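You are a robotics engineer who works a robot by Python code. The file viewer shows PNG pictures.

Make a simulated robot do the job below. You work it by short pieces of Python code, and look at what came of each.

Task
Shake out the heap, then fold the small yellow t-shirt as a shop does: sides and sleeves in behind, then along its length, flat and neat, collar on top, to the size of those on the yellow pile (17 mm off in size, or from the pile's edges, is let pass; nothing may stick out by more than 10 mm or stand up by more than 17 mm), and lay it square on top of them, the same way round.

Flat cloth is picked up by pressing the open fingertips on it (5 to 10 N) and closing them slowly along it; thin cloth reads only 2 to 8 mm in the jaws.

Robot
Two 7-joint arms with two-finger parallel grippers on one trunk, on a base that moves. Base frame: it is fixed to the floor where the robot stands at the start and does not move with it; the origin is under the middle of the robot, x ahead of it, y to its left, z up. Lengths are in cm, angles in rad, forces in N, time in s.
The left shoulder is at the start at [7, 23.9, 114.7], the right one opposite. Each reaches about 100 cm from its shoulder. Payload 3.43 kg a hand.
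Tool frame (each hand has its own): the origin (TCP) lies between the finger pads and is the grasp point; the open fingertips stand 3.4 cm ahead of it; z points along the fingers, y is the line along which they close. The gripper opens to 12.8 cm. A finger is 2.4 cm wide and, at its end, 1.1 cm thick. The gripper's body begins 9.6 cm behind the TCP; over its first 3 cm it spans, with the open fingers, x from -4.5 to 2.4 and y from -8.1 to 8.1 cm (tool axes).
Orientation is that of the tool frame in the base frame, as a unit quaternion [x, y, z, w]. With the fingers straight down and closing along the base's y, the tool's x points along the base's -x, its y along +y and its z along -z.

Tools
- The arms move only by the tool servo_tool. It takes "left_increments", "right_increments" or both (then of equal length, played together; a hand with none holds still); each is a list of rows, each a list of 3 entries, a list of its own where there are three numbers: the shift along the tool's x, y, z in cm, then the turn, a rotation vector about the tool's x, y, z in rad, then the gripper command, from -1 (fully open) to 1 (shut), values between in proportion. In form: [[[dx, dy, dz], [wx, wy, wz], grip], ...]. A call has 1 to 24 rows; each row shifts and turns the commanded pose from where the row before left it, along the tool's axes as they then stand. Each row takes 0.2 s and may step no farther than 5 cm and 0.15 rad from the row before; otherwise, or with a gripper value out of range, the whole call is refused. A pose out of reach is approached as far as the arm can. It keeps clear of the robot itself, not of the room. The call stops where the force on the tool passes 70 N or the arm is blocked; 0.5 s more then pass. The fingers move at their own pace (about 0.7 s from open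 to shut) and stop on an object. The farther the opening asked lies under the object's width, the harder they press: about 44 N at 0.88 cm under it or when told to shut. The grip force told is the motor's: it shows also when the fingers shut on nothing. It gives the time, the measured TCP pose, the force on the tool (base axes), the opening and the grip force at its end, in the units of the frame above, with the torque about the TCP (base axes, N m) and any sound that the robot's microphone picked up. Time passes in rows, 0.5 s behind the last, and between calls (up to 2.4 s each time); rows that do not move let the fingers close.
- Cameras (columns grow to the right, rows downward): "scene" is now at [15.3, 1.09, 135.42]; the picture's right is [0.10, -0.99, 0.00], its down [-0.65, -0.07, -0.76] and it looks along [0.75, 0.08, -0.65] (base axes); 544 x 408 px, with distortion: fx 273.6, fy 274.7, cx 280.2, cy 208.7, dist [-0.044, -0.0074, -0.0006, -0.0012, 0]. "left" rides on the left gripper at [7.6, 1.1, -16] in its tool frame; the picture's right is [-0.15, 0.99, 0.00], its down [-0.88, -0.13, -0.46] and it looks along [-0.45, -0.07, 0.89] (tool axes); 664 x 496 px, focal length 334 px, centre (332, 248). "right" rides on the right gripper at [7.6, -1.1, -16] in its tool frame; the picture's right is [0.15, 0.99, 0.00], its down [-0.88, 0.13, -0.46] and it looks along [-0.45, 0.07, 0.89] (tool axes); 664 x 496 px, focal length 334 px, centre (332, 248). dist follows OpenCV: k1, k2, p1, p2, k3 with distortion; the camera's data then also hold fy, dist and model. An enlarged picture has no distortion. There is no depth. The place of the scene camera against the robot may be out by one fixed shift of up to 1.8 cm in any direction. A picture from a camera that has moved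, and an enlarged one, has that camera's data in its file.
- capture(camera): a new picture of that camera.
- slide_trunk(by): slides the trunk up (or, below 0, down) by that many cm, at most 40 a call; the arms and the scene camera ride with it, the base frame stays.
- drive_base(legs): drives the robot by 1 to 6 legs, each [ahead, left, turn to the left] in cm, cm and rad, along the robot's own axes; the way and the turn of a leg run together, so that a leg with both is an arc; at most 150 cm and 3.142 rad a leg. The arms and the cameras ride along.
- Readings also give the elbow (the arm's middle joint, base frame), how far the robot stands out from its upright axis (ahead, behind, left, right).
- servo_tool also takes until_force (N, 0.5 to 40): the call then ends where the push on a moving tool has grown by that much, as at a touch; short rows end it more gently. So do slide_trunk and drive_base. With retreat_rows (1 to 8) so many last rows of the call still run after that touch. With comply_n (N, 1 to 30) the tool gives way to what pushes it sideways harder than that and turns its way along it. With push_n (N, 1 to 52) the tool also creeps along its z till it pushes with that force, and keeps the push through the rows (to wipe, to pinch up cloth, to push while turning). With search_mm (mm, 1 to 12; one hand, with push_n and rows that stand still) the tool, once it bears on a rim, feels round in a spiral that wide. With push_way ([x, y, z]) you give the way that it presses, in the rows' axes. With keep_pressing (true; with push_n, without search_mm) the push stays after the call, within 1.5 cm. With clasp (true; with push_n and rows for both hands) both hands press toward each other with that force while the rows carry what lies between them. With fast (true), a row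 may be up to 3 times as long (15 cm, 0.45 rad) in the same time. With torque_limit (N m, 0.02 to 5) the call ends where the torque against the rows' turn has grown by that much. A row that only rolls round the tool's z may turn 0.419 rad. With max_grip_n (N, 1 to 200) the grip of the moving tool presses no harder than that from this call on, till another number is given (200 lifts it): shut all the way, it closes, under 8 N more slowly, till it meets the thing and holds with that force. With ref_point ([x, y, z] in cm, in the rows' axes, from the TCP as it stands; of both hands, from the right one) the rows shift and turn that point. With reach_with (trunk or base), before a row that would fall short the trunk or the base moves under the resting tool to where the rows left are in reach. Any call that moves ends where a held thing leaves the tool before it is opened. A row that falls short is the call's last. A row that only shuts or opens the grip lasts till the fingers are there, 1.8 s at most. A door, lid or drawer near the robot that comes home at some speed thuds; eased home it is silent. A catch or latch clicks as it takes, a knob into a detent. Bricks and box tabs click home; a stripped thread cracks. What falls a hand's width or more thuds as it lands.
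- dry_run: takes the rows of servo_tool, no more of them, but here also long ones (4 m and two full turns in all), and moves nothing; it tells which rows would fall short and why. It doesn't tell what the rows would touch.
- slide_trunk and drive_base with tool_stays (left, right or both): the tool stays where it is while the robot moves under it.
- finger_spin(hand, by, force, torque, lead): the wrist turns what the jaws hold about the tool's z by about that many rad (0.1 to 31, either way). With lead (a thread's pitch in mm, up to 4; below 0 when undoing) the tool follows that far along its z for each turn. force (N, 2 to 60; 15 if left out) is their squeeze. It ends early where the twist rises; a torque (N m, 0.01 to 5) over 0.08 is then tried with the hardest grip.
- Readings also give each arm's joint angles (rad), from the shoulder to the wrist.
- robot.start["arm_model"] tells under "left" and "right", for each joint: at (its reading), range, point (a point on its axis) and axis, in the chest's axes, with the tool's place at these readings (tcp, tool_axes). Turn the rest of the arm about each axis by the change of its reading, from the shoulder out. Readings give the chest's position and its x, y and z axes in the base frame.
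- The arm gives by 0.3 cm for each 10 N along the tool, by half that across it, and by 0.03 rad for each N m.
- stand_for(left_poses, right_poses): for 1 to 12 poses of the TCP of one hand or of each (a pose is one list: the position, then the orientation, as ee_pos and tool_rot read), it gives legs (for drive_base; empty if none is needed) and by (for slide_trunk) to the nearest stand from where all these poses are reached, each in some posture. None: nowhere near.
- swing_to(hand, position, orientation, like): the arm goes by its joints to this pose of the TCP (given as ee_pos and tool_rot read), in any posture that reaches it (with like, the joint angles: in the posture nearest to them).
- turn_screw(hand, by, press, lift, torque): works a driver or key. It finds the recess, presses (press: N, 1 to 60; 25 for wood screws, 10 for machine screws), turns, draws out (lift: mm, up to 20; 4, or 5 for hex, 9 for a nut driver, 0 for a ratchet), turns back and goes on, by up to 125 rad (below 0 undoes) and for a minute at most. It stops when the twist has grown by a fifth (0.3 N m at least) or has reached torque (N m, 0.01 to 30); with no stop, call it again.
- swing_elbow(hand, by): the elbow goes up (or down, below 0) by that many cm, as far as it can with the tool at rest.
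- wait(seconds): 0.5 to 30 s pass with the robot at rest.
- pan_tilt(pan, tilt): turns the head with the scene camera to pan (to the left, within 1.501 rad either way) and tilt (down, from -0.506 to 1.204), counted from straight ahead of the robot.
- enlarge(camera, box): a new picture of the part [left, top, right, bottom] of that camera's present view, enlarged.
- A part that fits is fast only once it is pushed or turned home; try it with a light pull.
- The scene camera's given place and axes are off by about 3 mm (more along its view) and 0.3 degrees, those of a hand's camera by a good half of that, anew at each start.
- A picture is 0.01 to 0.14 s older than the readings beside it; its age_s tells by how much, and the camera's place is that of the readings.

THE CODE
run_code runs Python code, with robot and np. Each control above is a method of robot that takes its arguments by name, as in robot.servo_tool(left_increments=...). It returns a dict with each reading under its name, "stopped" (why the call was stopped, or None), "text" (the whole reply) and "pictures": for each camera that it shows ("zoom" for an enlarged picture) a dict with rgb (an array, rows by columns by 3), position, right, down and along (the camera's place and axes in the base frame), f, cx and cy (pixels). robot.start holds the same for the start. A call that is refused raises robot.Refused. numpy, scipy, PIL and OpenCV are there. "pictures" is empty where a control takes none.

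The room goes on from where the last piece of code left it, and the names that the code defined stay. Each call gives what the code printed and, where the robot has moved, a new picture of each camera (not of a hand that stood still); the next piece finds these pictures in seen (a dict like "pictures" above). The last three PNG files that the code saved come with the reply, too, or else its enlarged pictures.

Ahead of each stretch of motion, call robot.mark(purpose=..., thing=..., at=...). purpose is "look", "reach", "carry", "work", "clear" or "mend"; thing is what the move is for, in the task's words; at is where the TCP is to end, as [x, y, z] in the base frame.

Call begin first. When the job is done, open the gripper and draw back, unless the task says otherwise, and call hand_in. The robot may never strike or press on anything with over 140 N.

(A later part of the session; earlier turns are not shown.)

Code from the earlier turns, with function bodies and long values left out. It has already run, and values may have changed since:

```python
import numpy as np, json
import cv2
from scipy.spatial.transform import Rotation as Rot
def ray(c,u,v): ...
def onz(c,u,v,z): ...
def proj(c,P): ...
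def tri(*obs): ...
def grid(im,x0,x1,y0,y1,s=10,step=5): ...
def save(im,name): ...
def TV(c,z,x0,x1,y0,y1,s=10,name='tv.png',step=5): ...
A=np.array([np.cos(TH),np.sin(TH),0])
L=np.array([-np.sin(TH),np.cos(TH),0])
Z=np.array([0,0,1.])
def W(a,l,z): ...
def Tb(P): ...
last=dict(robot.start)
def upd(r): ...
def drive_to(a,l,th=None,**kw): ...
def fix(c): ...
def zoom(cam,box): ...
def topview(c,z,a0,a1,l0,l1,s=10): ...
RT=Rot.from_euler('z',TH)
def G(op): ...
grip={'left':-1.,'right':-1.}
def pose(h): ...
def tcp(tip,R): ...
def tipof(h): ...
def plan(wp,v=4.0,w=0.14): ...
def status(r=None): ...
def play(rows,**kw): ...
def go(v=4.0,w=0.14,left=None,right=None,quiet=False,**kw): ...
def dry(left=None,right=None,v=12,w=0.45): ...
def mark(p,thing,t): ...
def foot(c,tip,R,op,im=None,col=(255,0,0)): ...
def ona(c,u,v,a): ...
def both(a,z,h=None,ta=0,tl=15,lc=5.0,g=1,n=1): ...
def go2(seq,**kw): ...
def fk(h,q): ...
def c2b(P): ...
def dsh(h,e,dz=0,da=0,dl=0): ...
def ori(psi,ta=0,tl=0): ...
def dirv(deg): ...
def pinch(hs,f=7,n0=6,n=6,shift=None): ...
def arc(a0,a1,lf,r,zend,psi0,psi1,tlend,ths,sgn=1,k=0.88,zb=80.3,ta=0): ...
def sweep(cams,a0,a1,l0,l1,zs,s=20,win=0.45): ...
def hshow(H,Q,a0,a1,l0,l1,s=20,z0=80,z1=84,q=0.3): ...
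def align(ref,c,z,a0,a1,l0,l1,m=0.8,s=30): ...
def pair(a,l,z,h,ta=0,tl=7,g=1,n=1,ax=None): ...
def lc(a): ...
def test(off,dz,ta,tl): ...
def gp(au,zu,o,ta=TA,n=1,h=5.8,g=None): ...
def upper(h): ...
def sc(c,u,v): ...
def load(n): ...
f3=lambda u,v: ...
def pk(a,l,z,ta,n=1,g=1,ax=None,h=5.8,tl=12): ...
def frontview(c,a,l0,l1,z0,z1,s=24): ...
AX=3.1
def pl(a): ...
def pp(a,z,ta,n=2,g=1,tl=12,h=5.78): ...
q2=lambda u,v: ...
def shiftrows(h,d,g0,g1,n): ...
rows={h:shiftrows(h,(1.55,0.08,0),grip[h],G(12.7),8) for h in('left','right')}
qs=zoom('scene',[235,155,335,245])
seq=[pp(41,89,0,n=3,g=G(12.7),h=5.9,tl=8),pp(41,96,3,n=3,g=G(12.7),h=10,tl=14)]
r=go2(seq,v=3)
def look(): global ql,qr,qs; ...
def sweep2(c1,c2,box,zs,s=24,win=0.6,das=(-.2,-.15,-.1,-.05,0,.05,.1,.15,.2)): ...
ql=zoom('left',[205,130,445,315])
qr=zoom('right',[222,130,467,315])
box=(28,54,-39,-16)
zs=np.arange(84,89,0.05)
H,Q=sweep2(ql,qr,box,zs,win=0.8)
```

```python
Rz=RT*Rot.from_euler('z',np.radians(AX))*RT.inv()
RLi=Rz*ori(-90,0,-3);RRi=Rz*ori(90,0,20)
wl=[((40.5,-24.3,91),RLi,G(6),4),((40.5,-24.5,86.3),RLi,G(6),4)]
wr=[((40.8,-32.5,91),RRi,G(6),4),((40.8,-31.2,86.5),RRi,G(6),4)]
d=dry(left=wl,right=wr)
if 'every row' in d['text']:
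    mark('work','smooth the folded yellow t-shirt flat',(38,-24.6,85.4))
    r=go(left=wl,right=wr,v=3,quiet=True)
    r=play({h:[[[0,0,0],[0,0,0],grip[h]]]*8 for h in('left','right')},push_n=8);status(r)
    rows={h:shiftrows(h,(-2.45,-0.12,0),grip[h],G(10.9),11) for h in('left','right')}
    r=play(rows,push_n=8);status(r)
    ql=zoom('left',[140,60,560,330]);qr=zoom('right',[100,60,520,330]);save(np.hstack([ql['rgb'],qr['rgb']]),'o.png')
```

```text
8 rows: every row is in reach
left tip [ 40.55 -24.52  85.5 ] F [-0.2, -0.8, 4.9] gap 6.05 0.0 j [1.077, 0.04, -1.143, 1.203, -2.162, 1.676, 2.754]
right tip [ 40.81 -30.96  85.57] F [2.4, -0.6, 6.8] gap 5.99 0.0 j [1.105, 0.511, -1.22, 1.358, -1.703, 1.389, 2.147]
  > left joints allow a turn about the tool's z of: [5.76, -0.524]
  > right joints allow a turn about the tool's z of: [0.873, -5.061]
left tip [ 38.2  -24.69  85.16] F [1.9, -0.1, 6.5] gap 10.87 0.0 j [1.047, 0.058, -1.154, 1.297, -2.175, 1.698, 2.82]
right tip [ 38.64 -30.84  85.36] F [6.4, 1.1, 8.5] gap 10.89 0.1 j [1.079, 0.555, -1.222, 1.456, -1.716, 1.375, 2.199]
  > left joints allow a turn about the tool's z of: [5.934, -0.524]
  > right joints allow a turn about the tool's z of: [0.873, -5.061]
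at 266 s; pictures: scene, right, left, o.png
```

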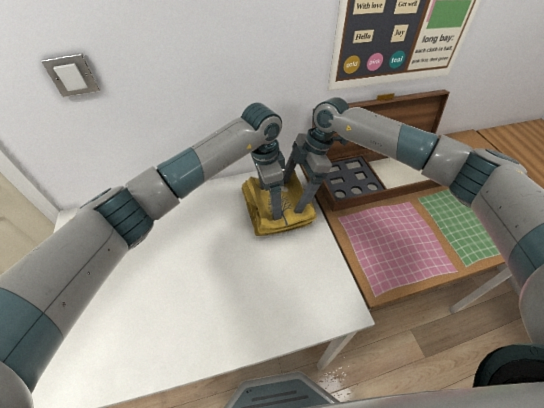

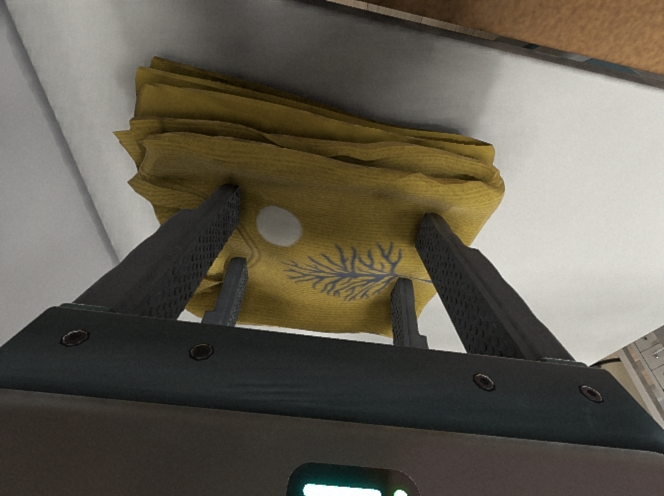

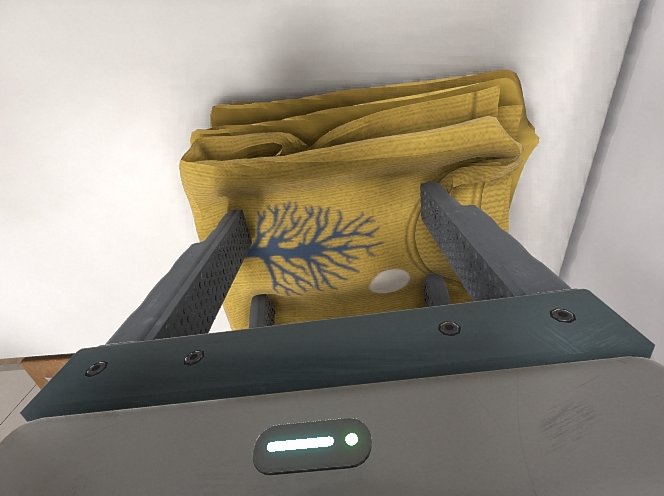

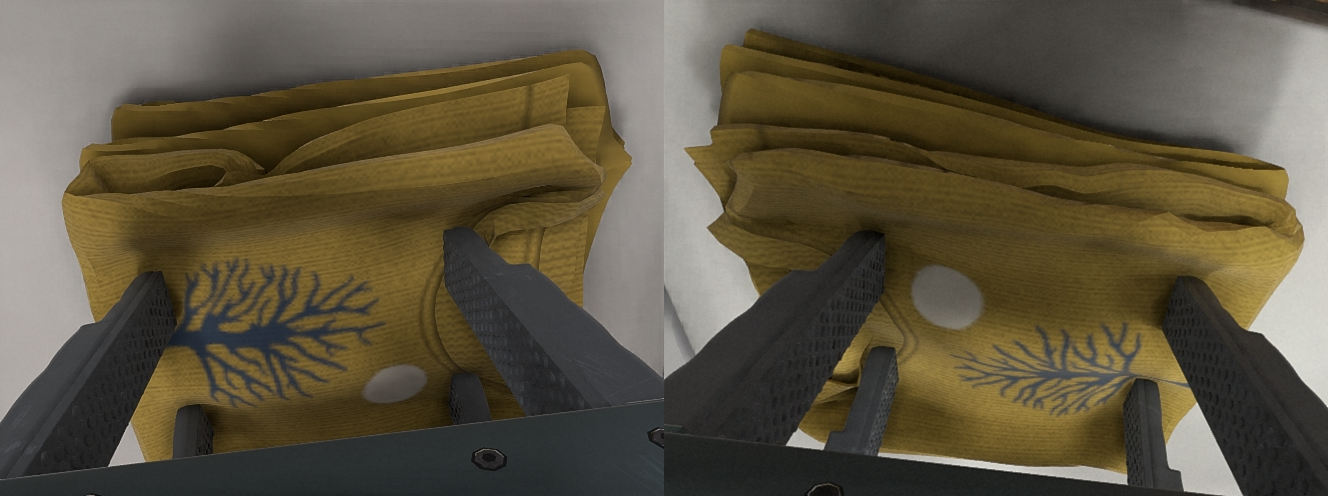

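```python
mark('clear','folded yellow t-shirt',(41,-17,96))
p=pp(41,96,3,n=4,g=G(12.7),h=10,tl=14)
r=go(left=[((38.3,-24.5,89.5),None,None,3),p[0]],right=[((38.7,-31.6,89.5),None,None,3),p[1]],v=3)
def meas():
    global ql,qr,qs,H,Q
    ql=zoom('left',[205,130,445,315]);qr=zoom('right',[222,130,467,315]);qs=zoom('scene',[235,155,335,245])
    H,Q=sweep2(ql,qr,box,zs,win=0.8,das=(-.15,-.1,-.05))
    save(np.hstack([hshow(H,Q,*box,s=24,z0=84,z1=88.5,q=0.2),grid(topview(ql,86.3,*box,24),*box,24,2)]),'o2.png')
    save(np.hstack([ql['rgb'],qr['rgb']]),'o.png');save(cv2.resize(qs['rgb'],None,fx=1.6,fy=1.6,interpolation=cv2.INTER_CUBIC),'o3.png')
meas()
```

```text
left tip [ 40.45 -17.33  95.71] F [-0.9, -0.1, -0.3] gap 12.74 0.1 j [1.073, 0.298, -0.976, 1.614, -2.04, 1.728, 2.81]
right tip [ 41.35 -37.29  95.55] F [1.0, 1.2, -1.0] gap 12.65 0.0 j [1.246, 0.616, -1.197, 1.477, -1.688, 1.539, 2.185]
  > left joints allow a turn about the tool's z of: [5.934, -0.349]
  > right joints allow a turn about the tool's z of: [0.873, -5.061]
(np.float32(0.09578643), -0.05)
at 268 s; pictures: scene, right, left, o2.png, o.png, o3.png
```

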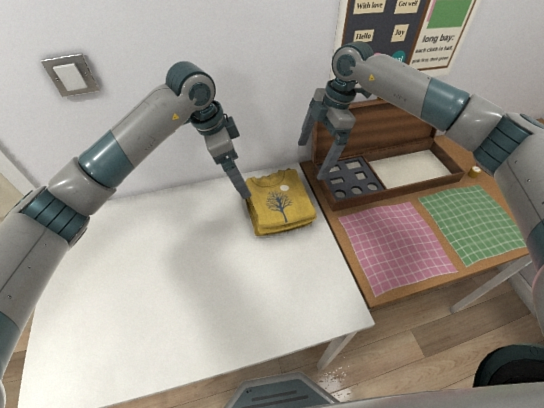

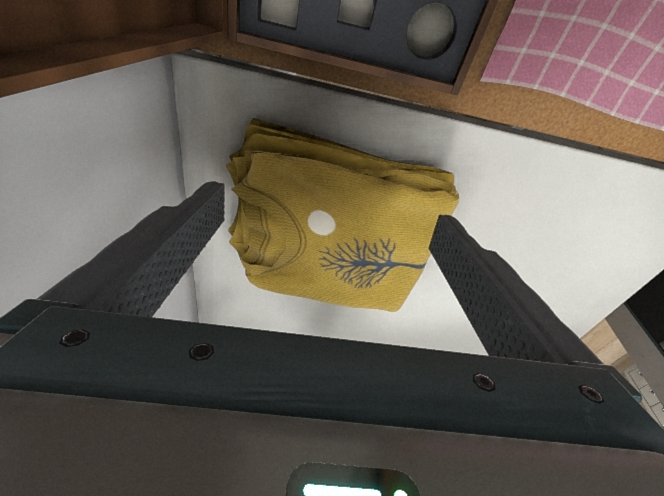

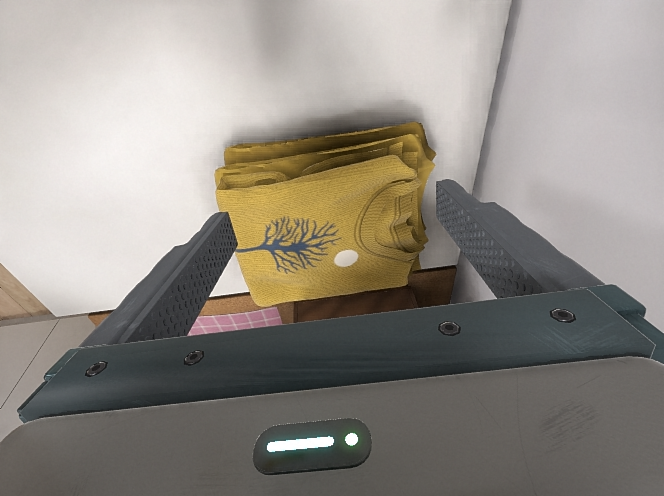

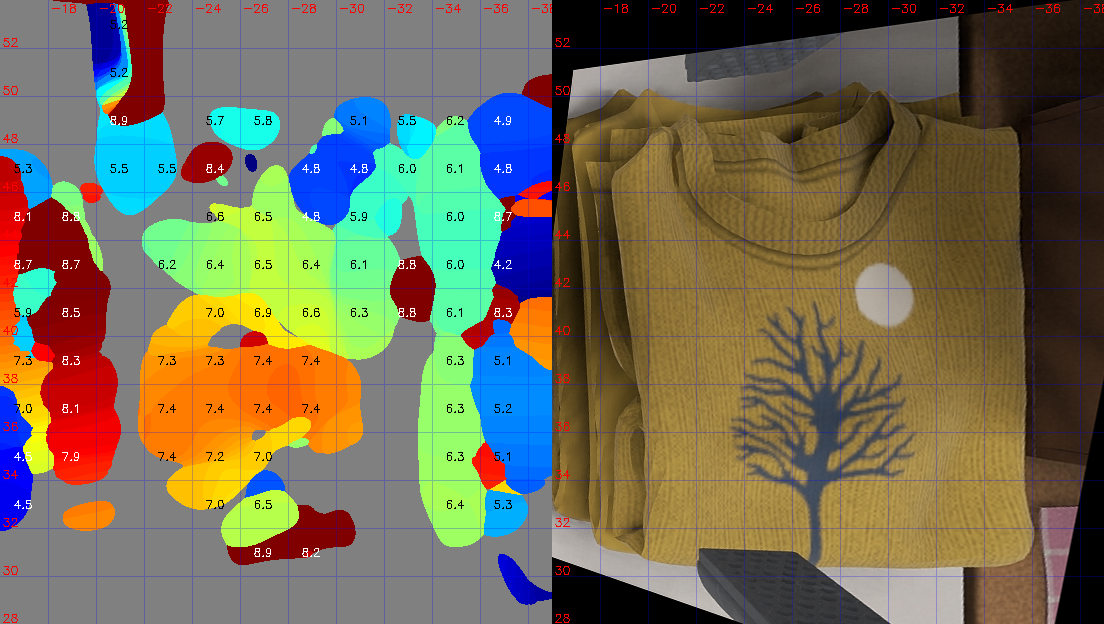

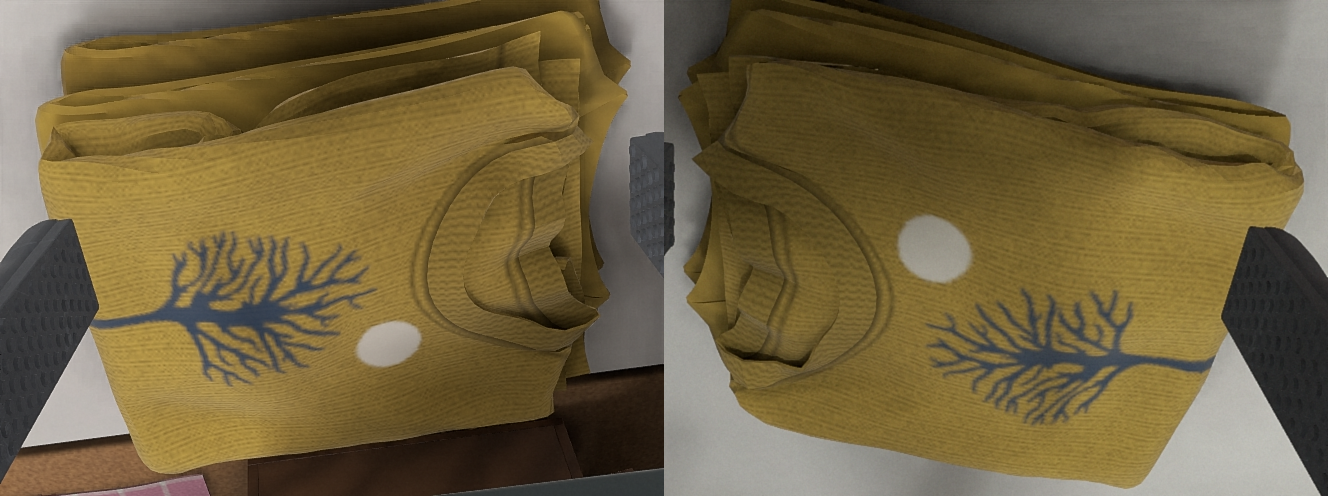

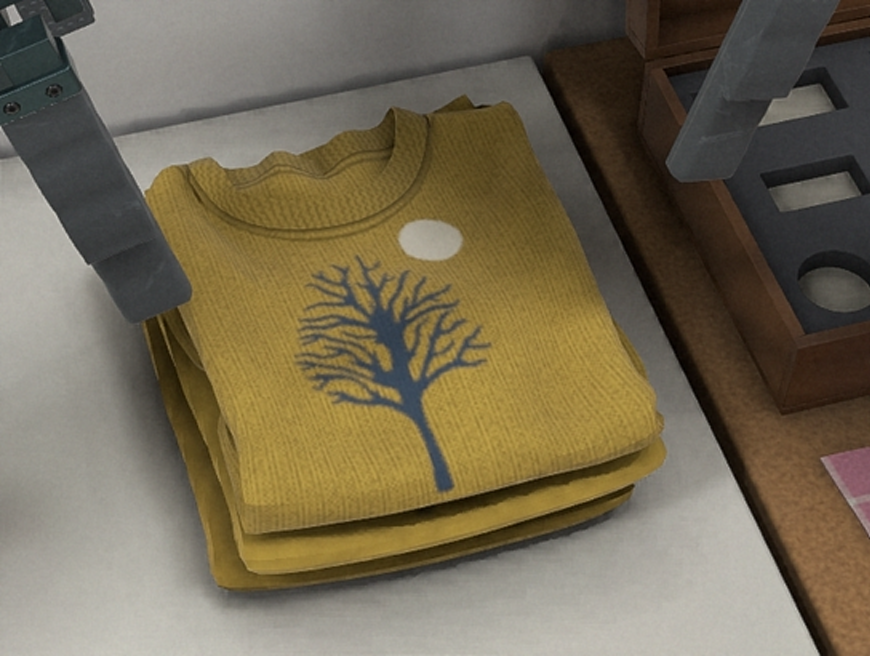

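```python
RLs=Rz*ori(-90,15,-8);RRs=Rz*ori(90,15,8)
wl=[((46.4,-20.4,90),RLs,G(0.6),5),((46.5,-20.9,86.6),RLs,G(0.6),3)]
wr=[((47.4,-33.6,90),RRs,G(0.6),5),((47.4,-32.9,86.6),RRs,G(0.6),3)]
d=dry(left=wl+[((50,-20.7,85.6),None,None)],right=wr+[((50.6,-32.7,85.6),None,None)])
if 'every row' in d['text']:
    mark('work','smooth the folded yellow t-shirt to length',(49.5,-20.8,85.6))
    r=go(left=wl,right=wr,v=3)
    F0={h:np.array(last[h+'_ft_force']) for h in('left','right')}
    r=go(left=[((46.5,-20.9,85.2),None,None)],right=[((47.4,-32.9,85.2),None,None)],v=0.2,until_force=3)
    print({h:np.array(last[h+'_ft_force'])-F0[h] for h in F0})
    b0=(zoom('left',[60,90,460,330]),zoom('right',[200,90,600,330]))
    save(np.hstack([b0[0]['rgb'],b0[1]['rgb']]),'o.png')
```

```text
9 rows: every row is in reach
left tip [ 46.52 -20.84  86.55] F [-1.2, -0.4, 0.1] gap 0.59 0.0 j [1.044, 0.18, -1.143, 1.389, -2.344, 1.531, 2.756]
right tip [ 47.39 -32.83  86.56] F [2.0, 0.0, 1.0] gap 0.61 0.1 j [1.147, 0.496, -1.279, 1.415, -2.011, 1.292, 2.246]
  > left joints allow a turn about the tool's z of: [5.934, -0.524]
  > right joints allow a turn about the tool's z of: [1.222, -5.236]
STOPPED stopped in row 7 (left hand): the force on the tool changed by as much as was asked; the commanded pose now lies on the row's line, as far along as the tool got
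left tip [ 46.51 -20.81  85.5 ] F [-1.4, -0.1, 2.1] gap 0.59 0.1 j [1.031, 0.178, -1.148, 1.375, -2.354, 1.513, 2.749]
right tip [ 47.43 -32.96  85.54] F [1.5, 0.1, 2.8] gap 0.59 0.0 j [1.134, 0.492, -1.283, 1.398, -2.018, 1.276, 2.234]
  > left joints allow a turn about the tool's z of: [5.934, -0.524]
  > right joints allow a turn about the tool's z of: [0.873, -5.236]
  > stopped in row 7 (left hand): the force on the tool changed by as much as was asked; the commanded pose now lies on the row's line, as far along as the tool got
{'left': array([-0.2,  0.3,  2. ]), 'right': array([-0.5,  0.1,  1.8])}
at 273 s; pictures: scene, right, left, o.png
```

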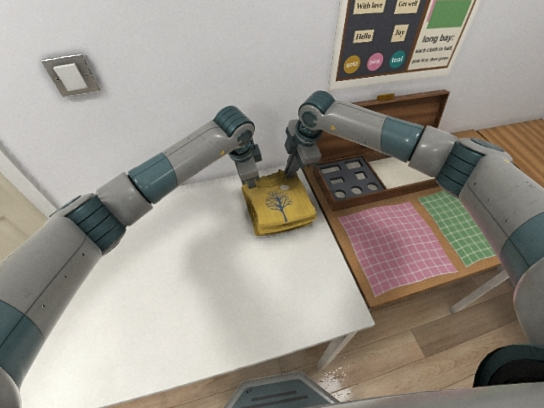

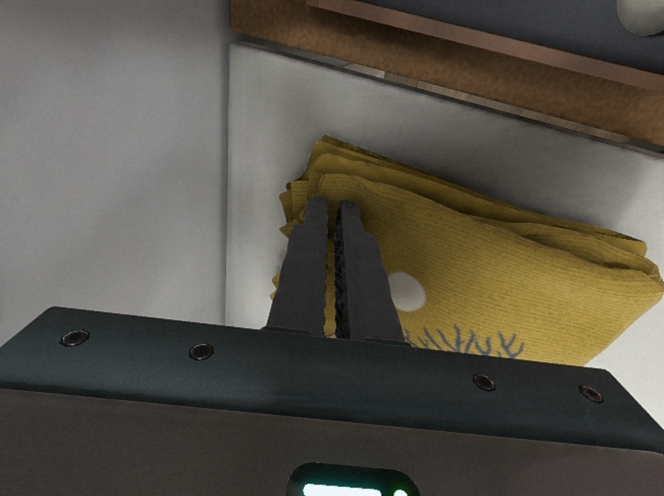

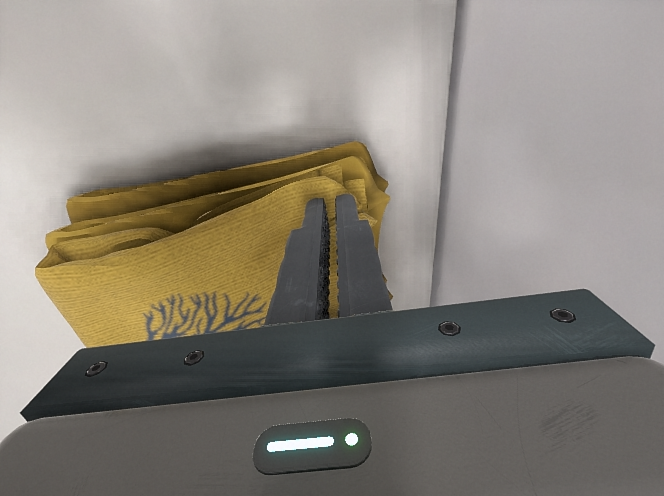

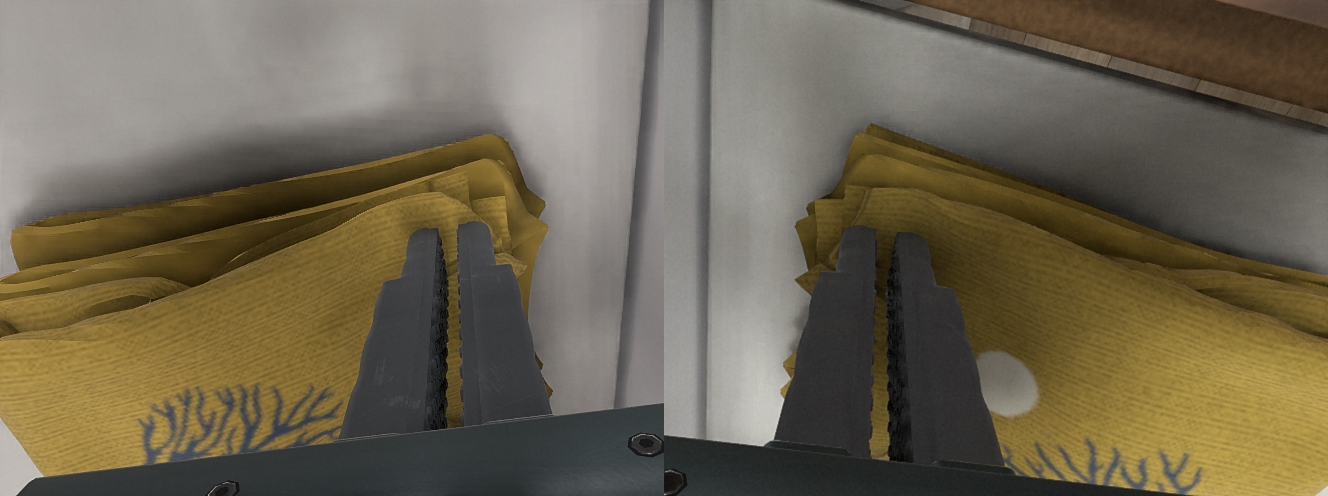

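```python
def views(z=85.2):
    cl=zoom('left',[10,110,430,330]);cr=zoom('right',[240,110,660,330]);cs=zoom('scene',[235,155,335,245])
    return np.hstack([grid(topview(cs,z,27,56,-39,-15,16),27,56,-39,-15,16,2),grid(topview(cl,z,27,56,-27,-15,16),27,56,-27,-15,16,2),grid(topview(cr,z,27,56,-39,-27,16),27,56,-39,-27,16,2)])
v0=views()
r=go(left=[((46.5,-20.85,85.62),None,None,1),((48.1,-20.8,85.62),None,None,5)],right=[((47.4,-32.95,85.62),None,None,1),((48.8,-32.9,85.62),None,None,5)],v=0.4)
print({h:np.array(last[h+'_ft_force'])-F0[h] for h in F0})
v1=views();save(np.vstack([v0,v1]),'o.png')
```

```text
left tip [ 48.05 -20.82  85.66] F [-1.8, -1.0, 0.8] gap 0.61 0.0 j [1.049, 0.162, -1.141, 1.314, -2.344, 1.492, 2.712]
right tip [ 48.74 -32.9   85.6 ] F [0.7, -0.1, 1.9] gap 0.61 0.0 j [1.145, 0.466, -1.279, 1.339, -2.007, 1.271, 2.201]
  > left joints allow a turn about the tool's z of: [5.934, -0.698]
  > right joints allow a turn about the tool's z of: [0.873, -5.236]
{'left': array([-0.6, -0.6,  0.7]), 'right': array([-1.3, -0.1,  0.9])}
at 278 s; pictures: scene, right, left, o.png
```

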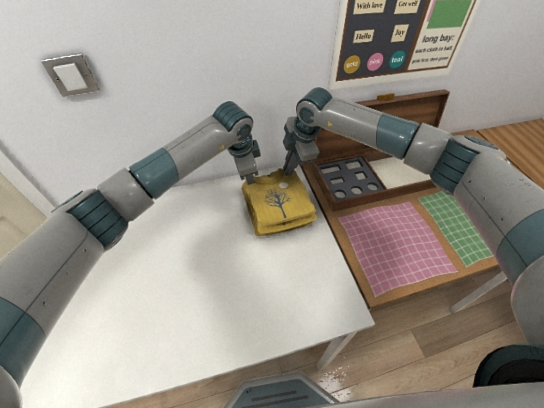

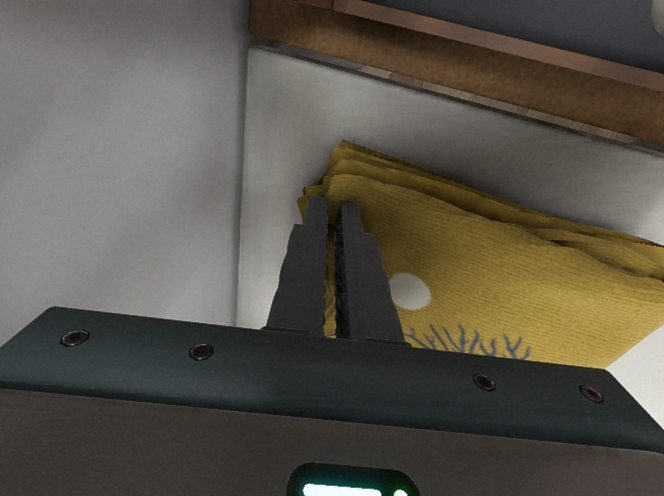

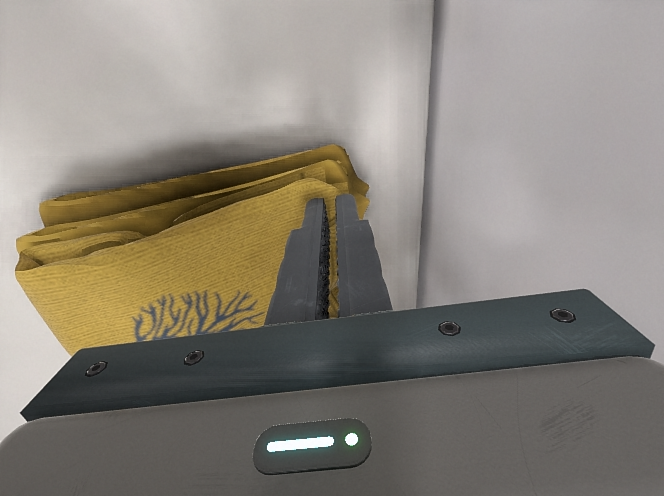

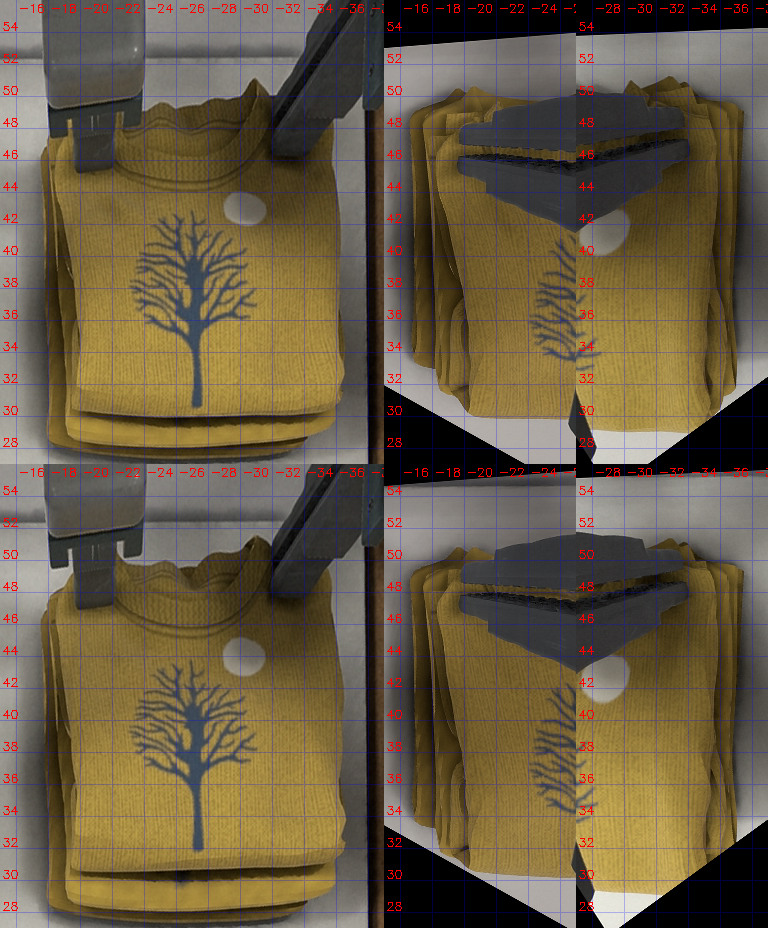

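```python
status()
r=go(left=[((49.9,-20.7,85.56),None,None,6)],right=[((50.3,-32.85,85.57),None,None,6)],v=0.4)
print({h:np.array(last[h+'_ft_force'])-F0[h] for h in F0})
v2=views();save(np.vstack([v1,v2]),'o.png')
```

```text
left tip [ 48.05 -20.82  85.66] F [-1.8, -1.0, 0.8] gap 0.61 0.0 j [1.049, 0.162, -1.141, 1.314, -2.344, 1.492, 2.712]
right tip [ 48.74 -32.9   85.6 ] F [0.7, -0.1, 1.9] gap 0.61 0.0 j [1.145, 0.466, -1.279, 1.339, -2.007, 1.271, 2.201]
left tip [ 49.93 -20.67  85.52] F [-1.2, -0.7, 0.5] gap 0.59 0.2 j [1.066, 0.147, -1.134, 1.236, -2.334, 1.463, 2.663]
right tip [ 50.36 -32.88  85.57] F [0.3, 0.5, 1.5] gap 0.61 0.3 j [1.157, 0.433, -1.274, 1.264, -1.995, 1.262, 2.157]
  > left joints allow a turn about the tool's z of: [5.934, -0.698]
  > right joints allow a turn about the tool's z of: [0.873, -5.236]
{'left': array([ 0. , -0.3,  0.4]), 'right': array([-1.7,  0.5,  0.5])}
at 283 s; pictures: scene, right, left, o.png
```

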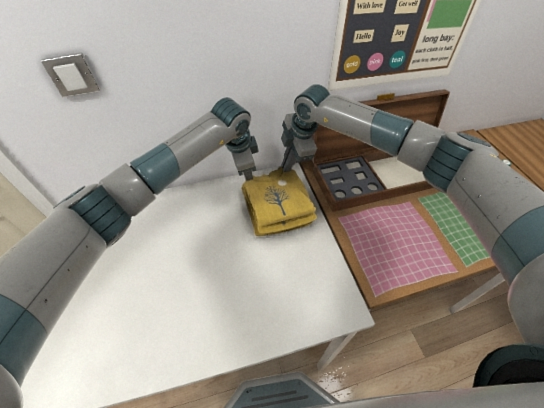

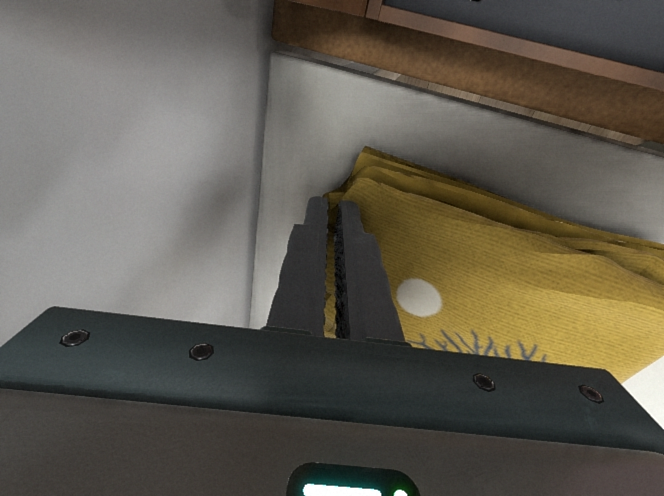

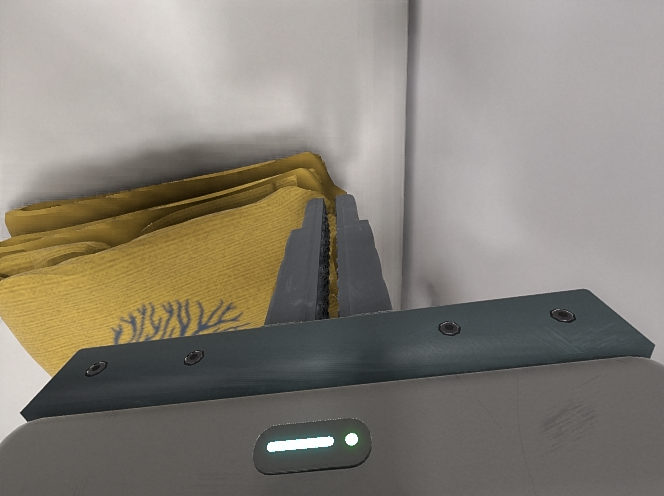

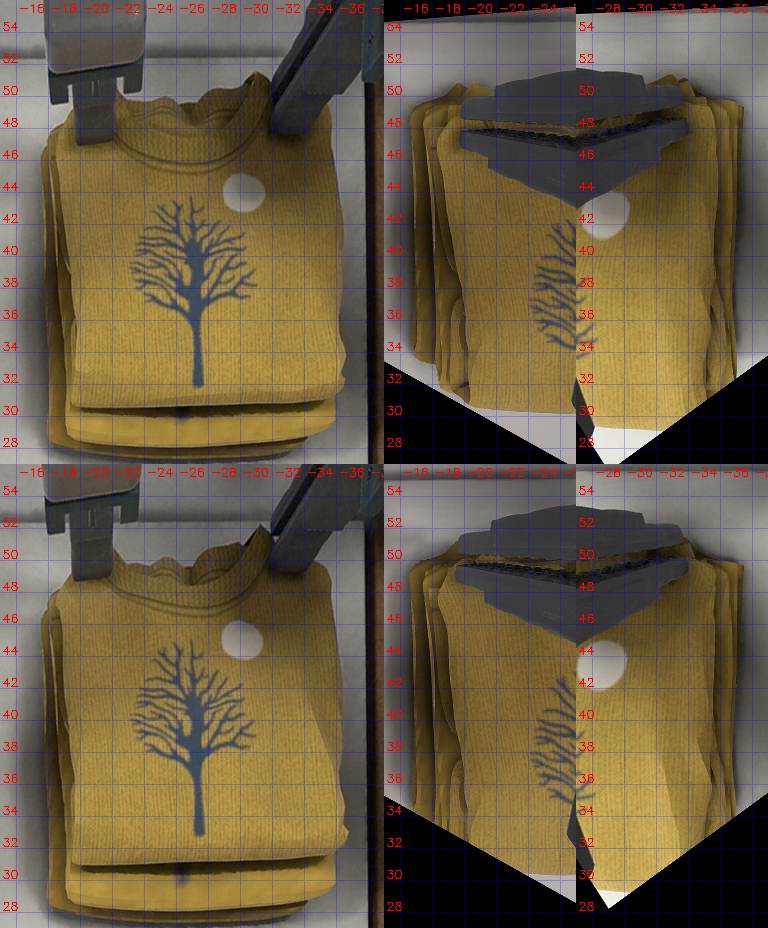

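```python
mark('clear','folded yellow t-shirt',(41,-17,96))
p=pp(41,96,3,n=5,g=G(12.7),h=10,tl=14)
r=go(left=[((49.5,-20.4,89.5),None,G(1.5),3),p[0]],right=[((49.9,-33.2,89.5),None,G(1.5),3),p[1]],v=3)
meas()
```

```text
left tip [ 40.45 -17.32  95.92] F [-0.8, 0.6, -0.3] gap 12.74 0.1 j [1.068, 0.295, -0.965, 1.621, -2.051, 1.737, 2.815]
right tip [ 41.55 -37.23  95.97] F [0.9, 0.7, -0.8] gap 12.65 0.0 j [1.241, 0.613, -1.176, 1.478, -1.7, 1.552, 2.189]
  > left joints allow a turn about the tool's z of: [5.934, -0.349]
  > right joints allow a turn about the tool's z of: [0.873, -5.061]
(np.float32(0.102623604), -0.05)
at 285 s; pictures: scene, right, left, o2.png, o.png, o3.png
```

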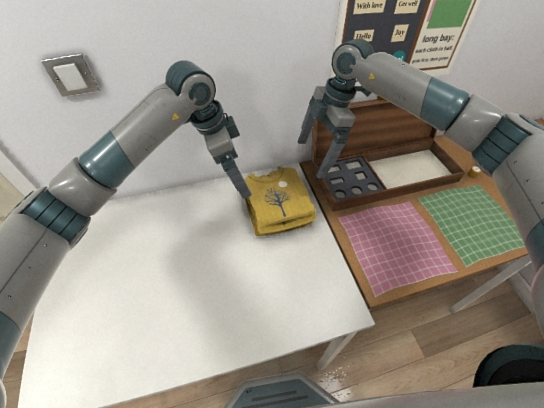

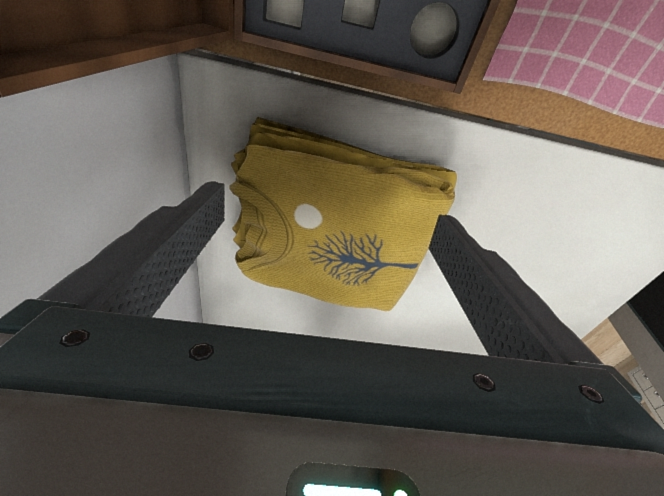

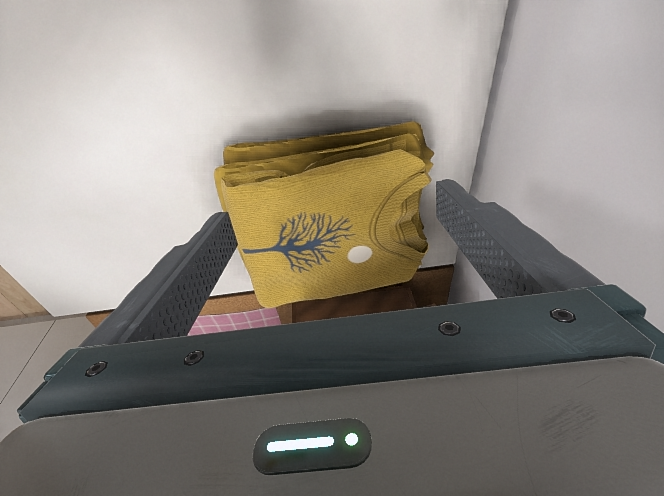

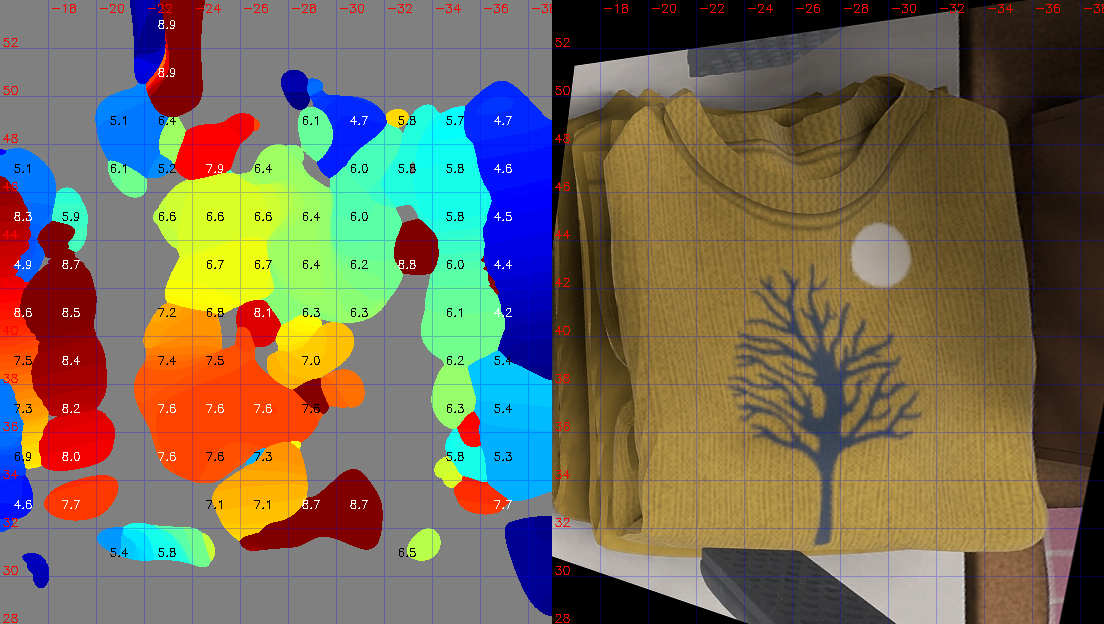

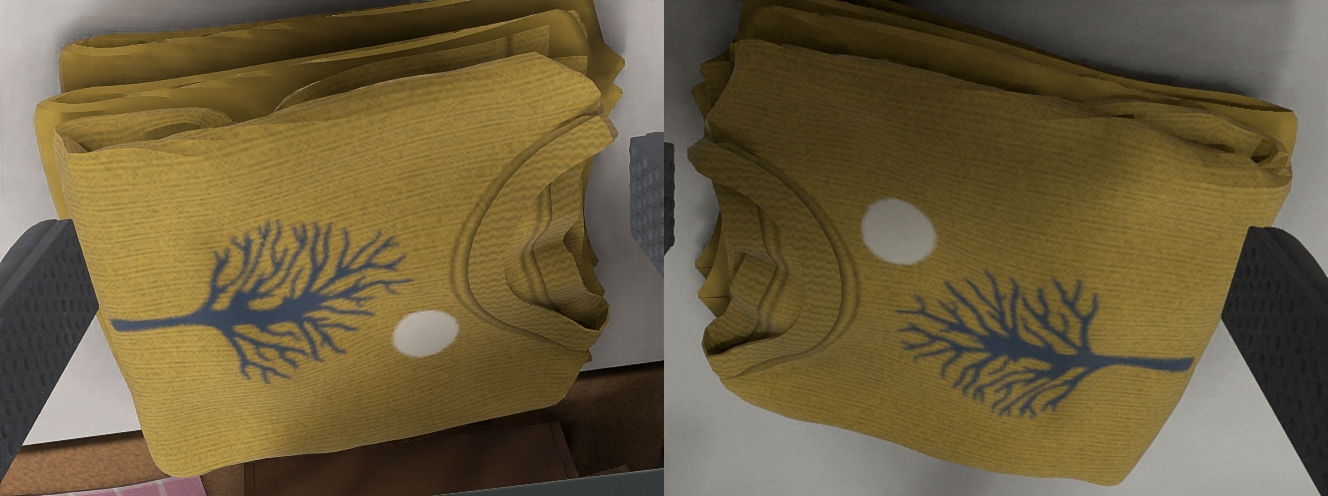

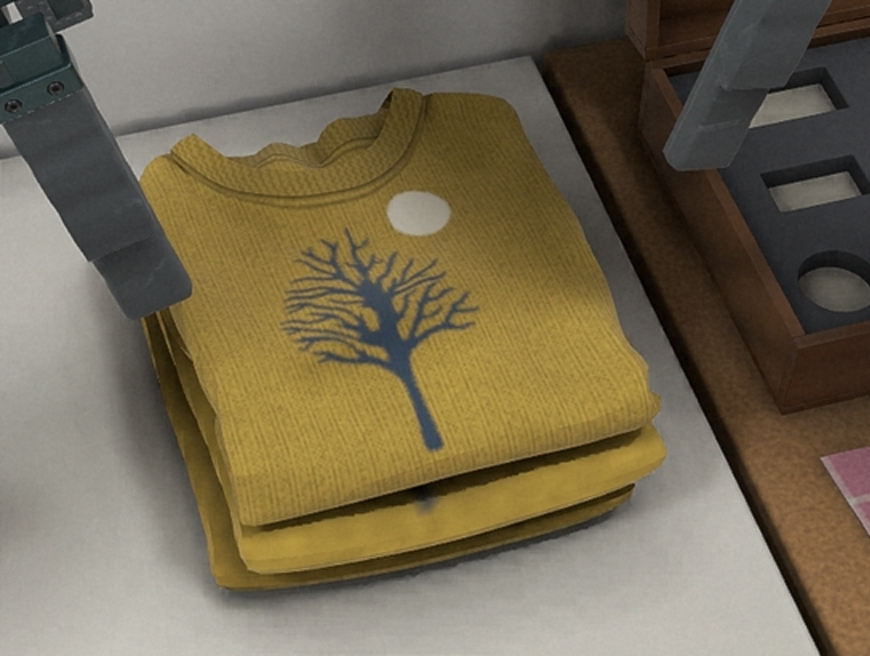

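```python
wL=zoom('left',[440,60,540,300]);wR=zoom('right',[140,40,240,280])
print([Tb(onz(seen['left'],*p,80.1)) for p in[(471,190),(489,80),(502,10)]],[Tb(onz(seen['right'],*p,80.1)) for p in[(179,56),(186,150),(201,300)]])
save(np.hstack([TV(wL,80.1,52,62,-36,-12,30,step=1),TV(wR,80.1,52,62,-40,-20,30,step=1)]),'tv.png')
OP4=4.8
RLp=Rz*ori(-90,6,-8);RRp=Rz*ori(90,6,8)
wl=[((47.5,-20.0,91),RLp,G(OP4),5),((49.0,-20.6,86.8),RLp,G(OP4),4)]
wr=[((47.9,-32.9,91),RRp,G(OP4),5),((49.4,-32.2,86.8),RRp,G(OP4),4)]
d=dry(left=wl+[((46.9,-20.7,85.1),Rz*ori(-90,-3,-8),1),((49.5,-20.4,86.5),Rz*ori(-90,10,-8),1)],right=wr+[((47.3,-32.3,85.1),Rz*ori(90,-3,8),1),((49.9,-32.5,86.5),Rz*ori(90,10,8),1)])
for e in(wl[1],wr[1]):
    print([Tb(tcp(e[0],e[1])+e[1].apply([x,y,-9.6])) for x in(-4.5,2.4) for y in(-8.1,8.1)])
```

```text
[array([ 57.67, -27.35,  80.1 ]), array([ 57.1 , -15.25,  80.1 ]), array([56.98, -9.81, 80.1 ])] [array([ 57.74, -39.72,  80.1 ]), array([ 57.9 , -30.51,  80.1 ]), array([57.74, -5.06, 80.1 ])]
11 rows: every row is in reach
[array([ 39.69, -23.76,  99.38]), array([ 55.78, -22.88, 101.07]), array([ 39.42, -16.93,  98.42]), array([ 55.51, -16.06, 100.12])]
[array([ 55.89, -29.2 , 101.07]), array([ 39.8 , -30.07,  99.38]), array([ 56.36, -36.02, 100.12]), array([ 40.27, -36.89,  98.42])]
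at 285 s; pictures: scene, tv.png
```

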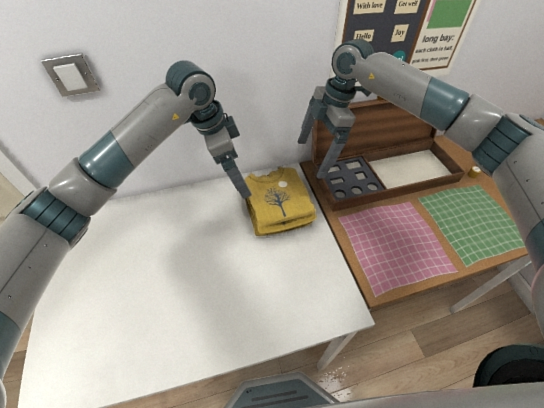

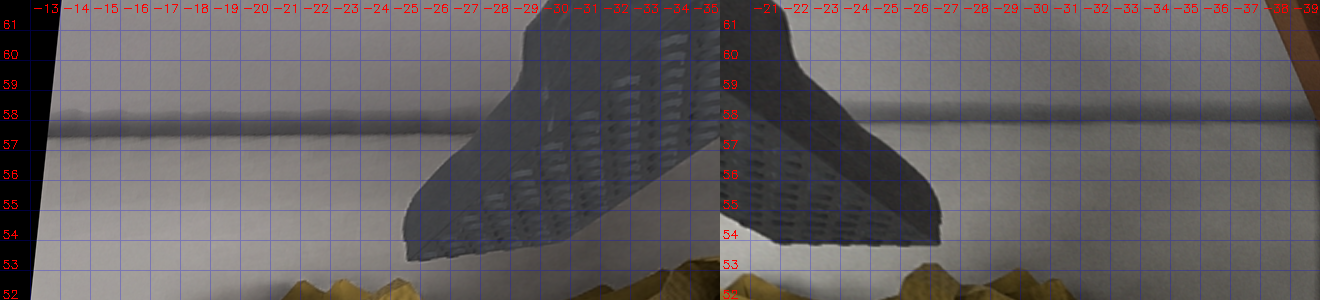

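```python
RLp=Rz*ori(-90,3,-7);RRp=Rz*ori(90,3,7)
wl=[((47.5,-20.0,91),RLp,G(OP4),5),((48.9,-20.6,87.6),RLp,G(OP4),4)]
wr=[((47.9,-32.9,91),RRp,G(OP4),5),((49.3,-32.2,87.6),RRp,G(OP4),4)]
mark('reach','shoulders of the folded yellow t-shirt',(48.9,-20.6,85.2))
r=go(left=wl,right=wr,v=3)
cl=zoom('left',[220,100,440,280]);cr=zoom('right',[220,100,440,280])
save(np.hstack([foot(cl,(48.9,-20.6,85.8),RLp,OP4),foot(cr,(49.3,-32.2,85.8),RRp,OP4)]),'o.png')
```

```text
left tip [ 48.96 -20.65  87.65] F [-0.7, 0.2, 0.2] gap 4.82 0.0 j [1.136, 0.089, -1.077, 1.054, -2.149, 1.573, 2.557]
right tip [ 49.25 -32.19  87.63] F [0.6, 0.4, 0.2] gap 4.82 0.1 j [1.239, 0.33, -1.281, 1.068, -1.852, 1.459, 2.079]
  > left joints allow a turn about the tool's z of: [5.585, -0.524]
  > right joints allow a turn about the tool's z of: [0.873, -5.061]
at 287 s; pictures: scene, right, left, o.png
```

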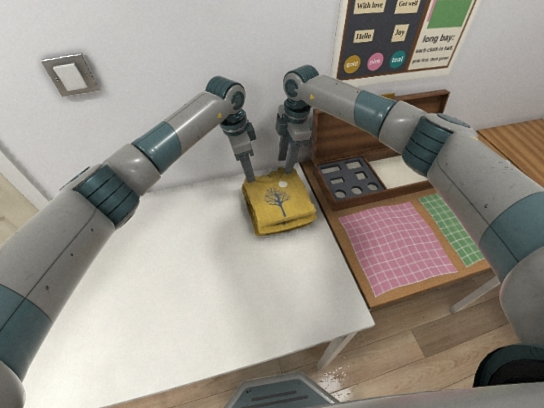

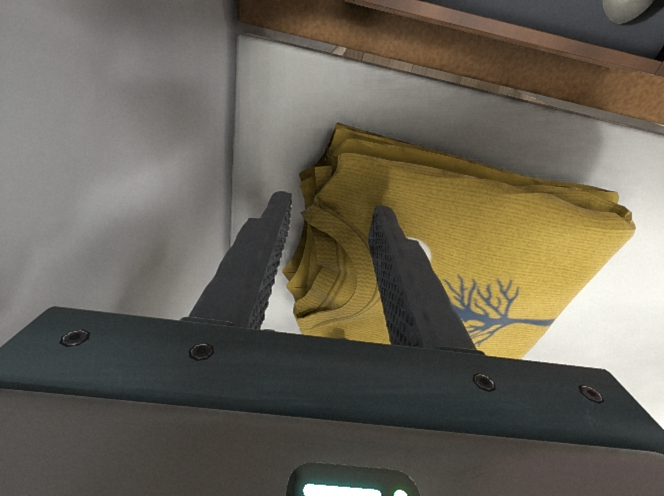

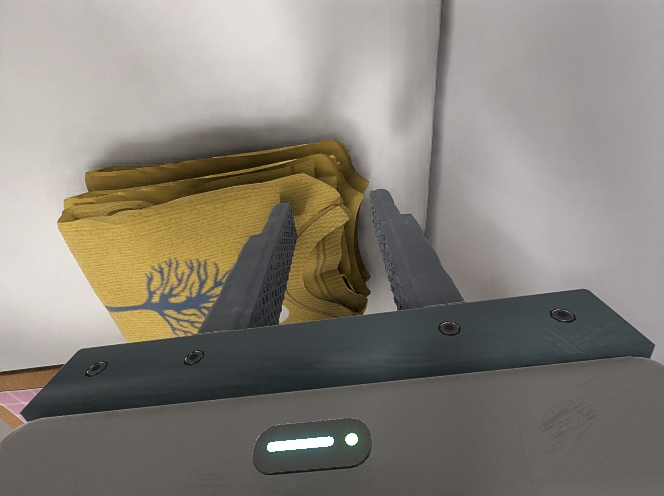

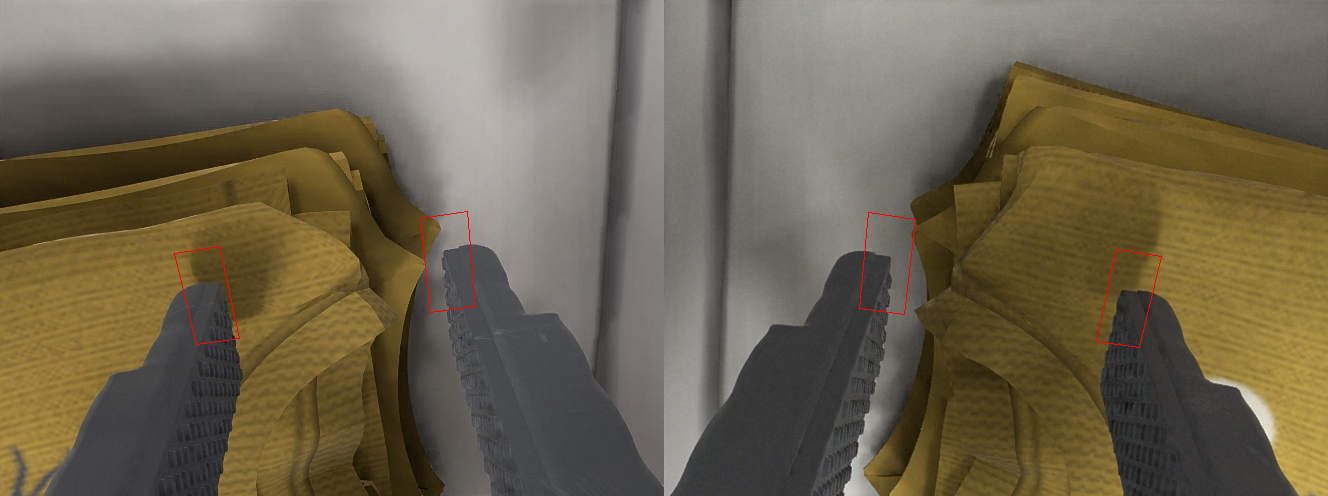

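```python
r=go(left=[((48.9,-20.5,85.8),None,None,3)],right=[((49.3,-32.2,85.7),None,None,3)],v=2,quiet=True)
sh=tuple(-1.8*dirv(AX))
r=pinch(['left','right'],4,n0=6,n=7,shift={'left':sh,'right':sh})
cl=zoom('left',[240,110,430,280]);cr=zoom('right',[240,110,430,280])
save(np.hstack([cl['rgb'],cr['rgb']]),'o.png')
qs=zoom('scene',[235,155,335,245]);save(cv2.resize(qs['rgb'],None,fx=1.6,fy=1.6,interpolation=cv2.INTER_CUBIC),'o3.png')
```

```text
left tip [ 47.22 -20.54  85.16] F [1.8, 1.3, 4.2] gap 0.41 7.5 j [1.087, 0.108, -1.094, 1.115, -2.171, 1.555, 2.595]
right tip [ 47.66 -32.13  85.31] F [2.4, 0.3, 4.8] gap 0.4 44.0 j [1.197, 0.36, -1.29, 1.133, -1.871, 1.426, 2.117]
  > left joints allow a turn about the tool's z of: [5.585, -0.698]
  > right joints allow a turn about the tool's z of: [0.873, -5.061]
at 292 s; pictures: scene, right, left, o.png, o3.png
```

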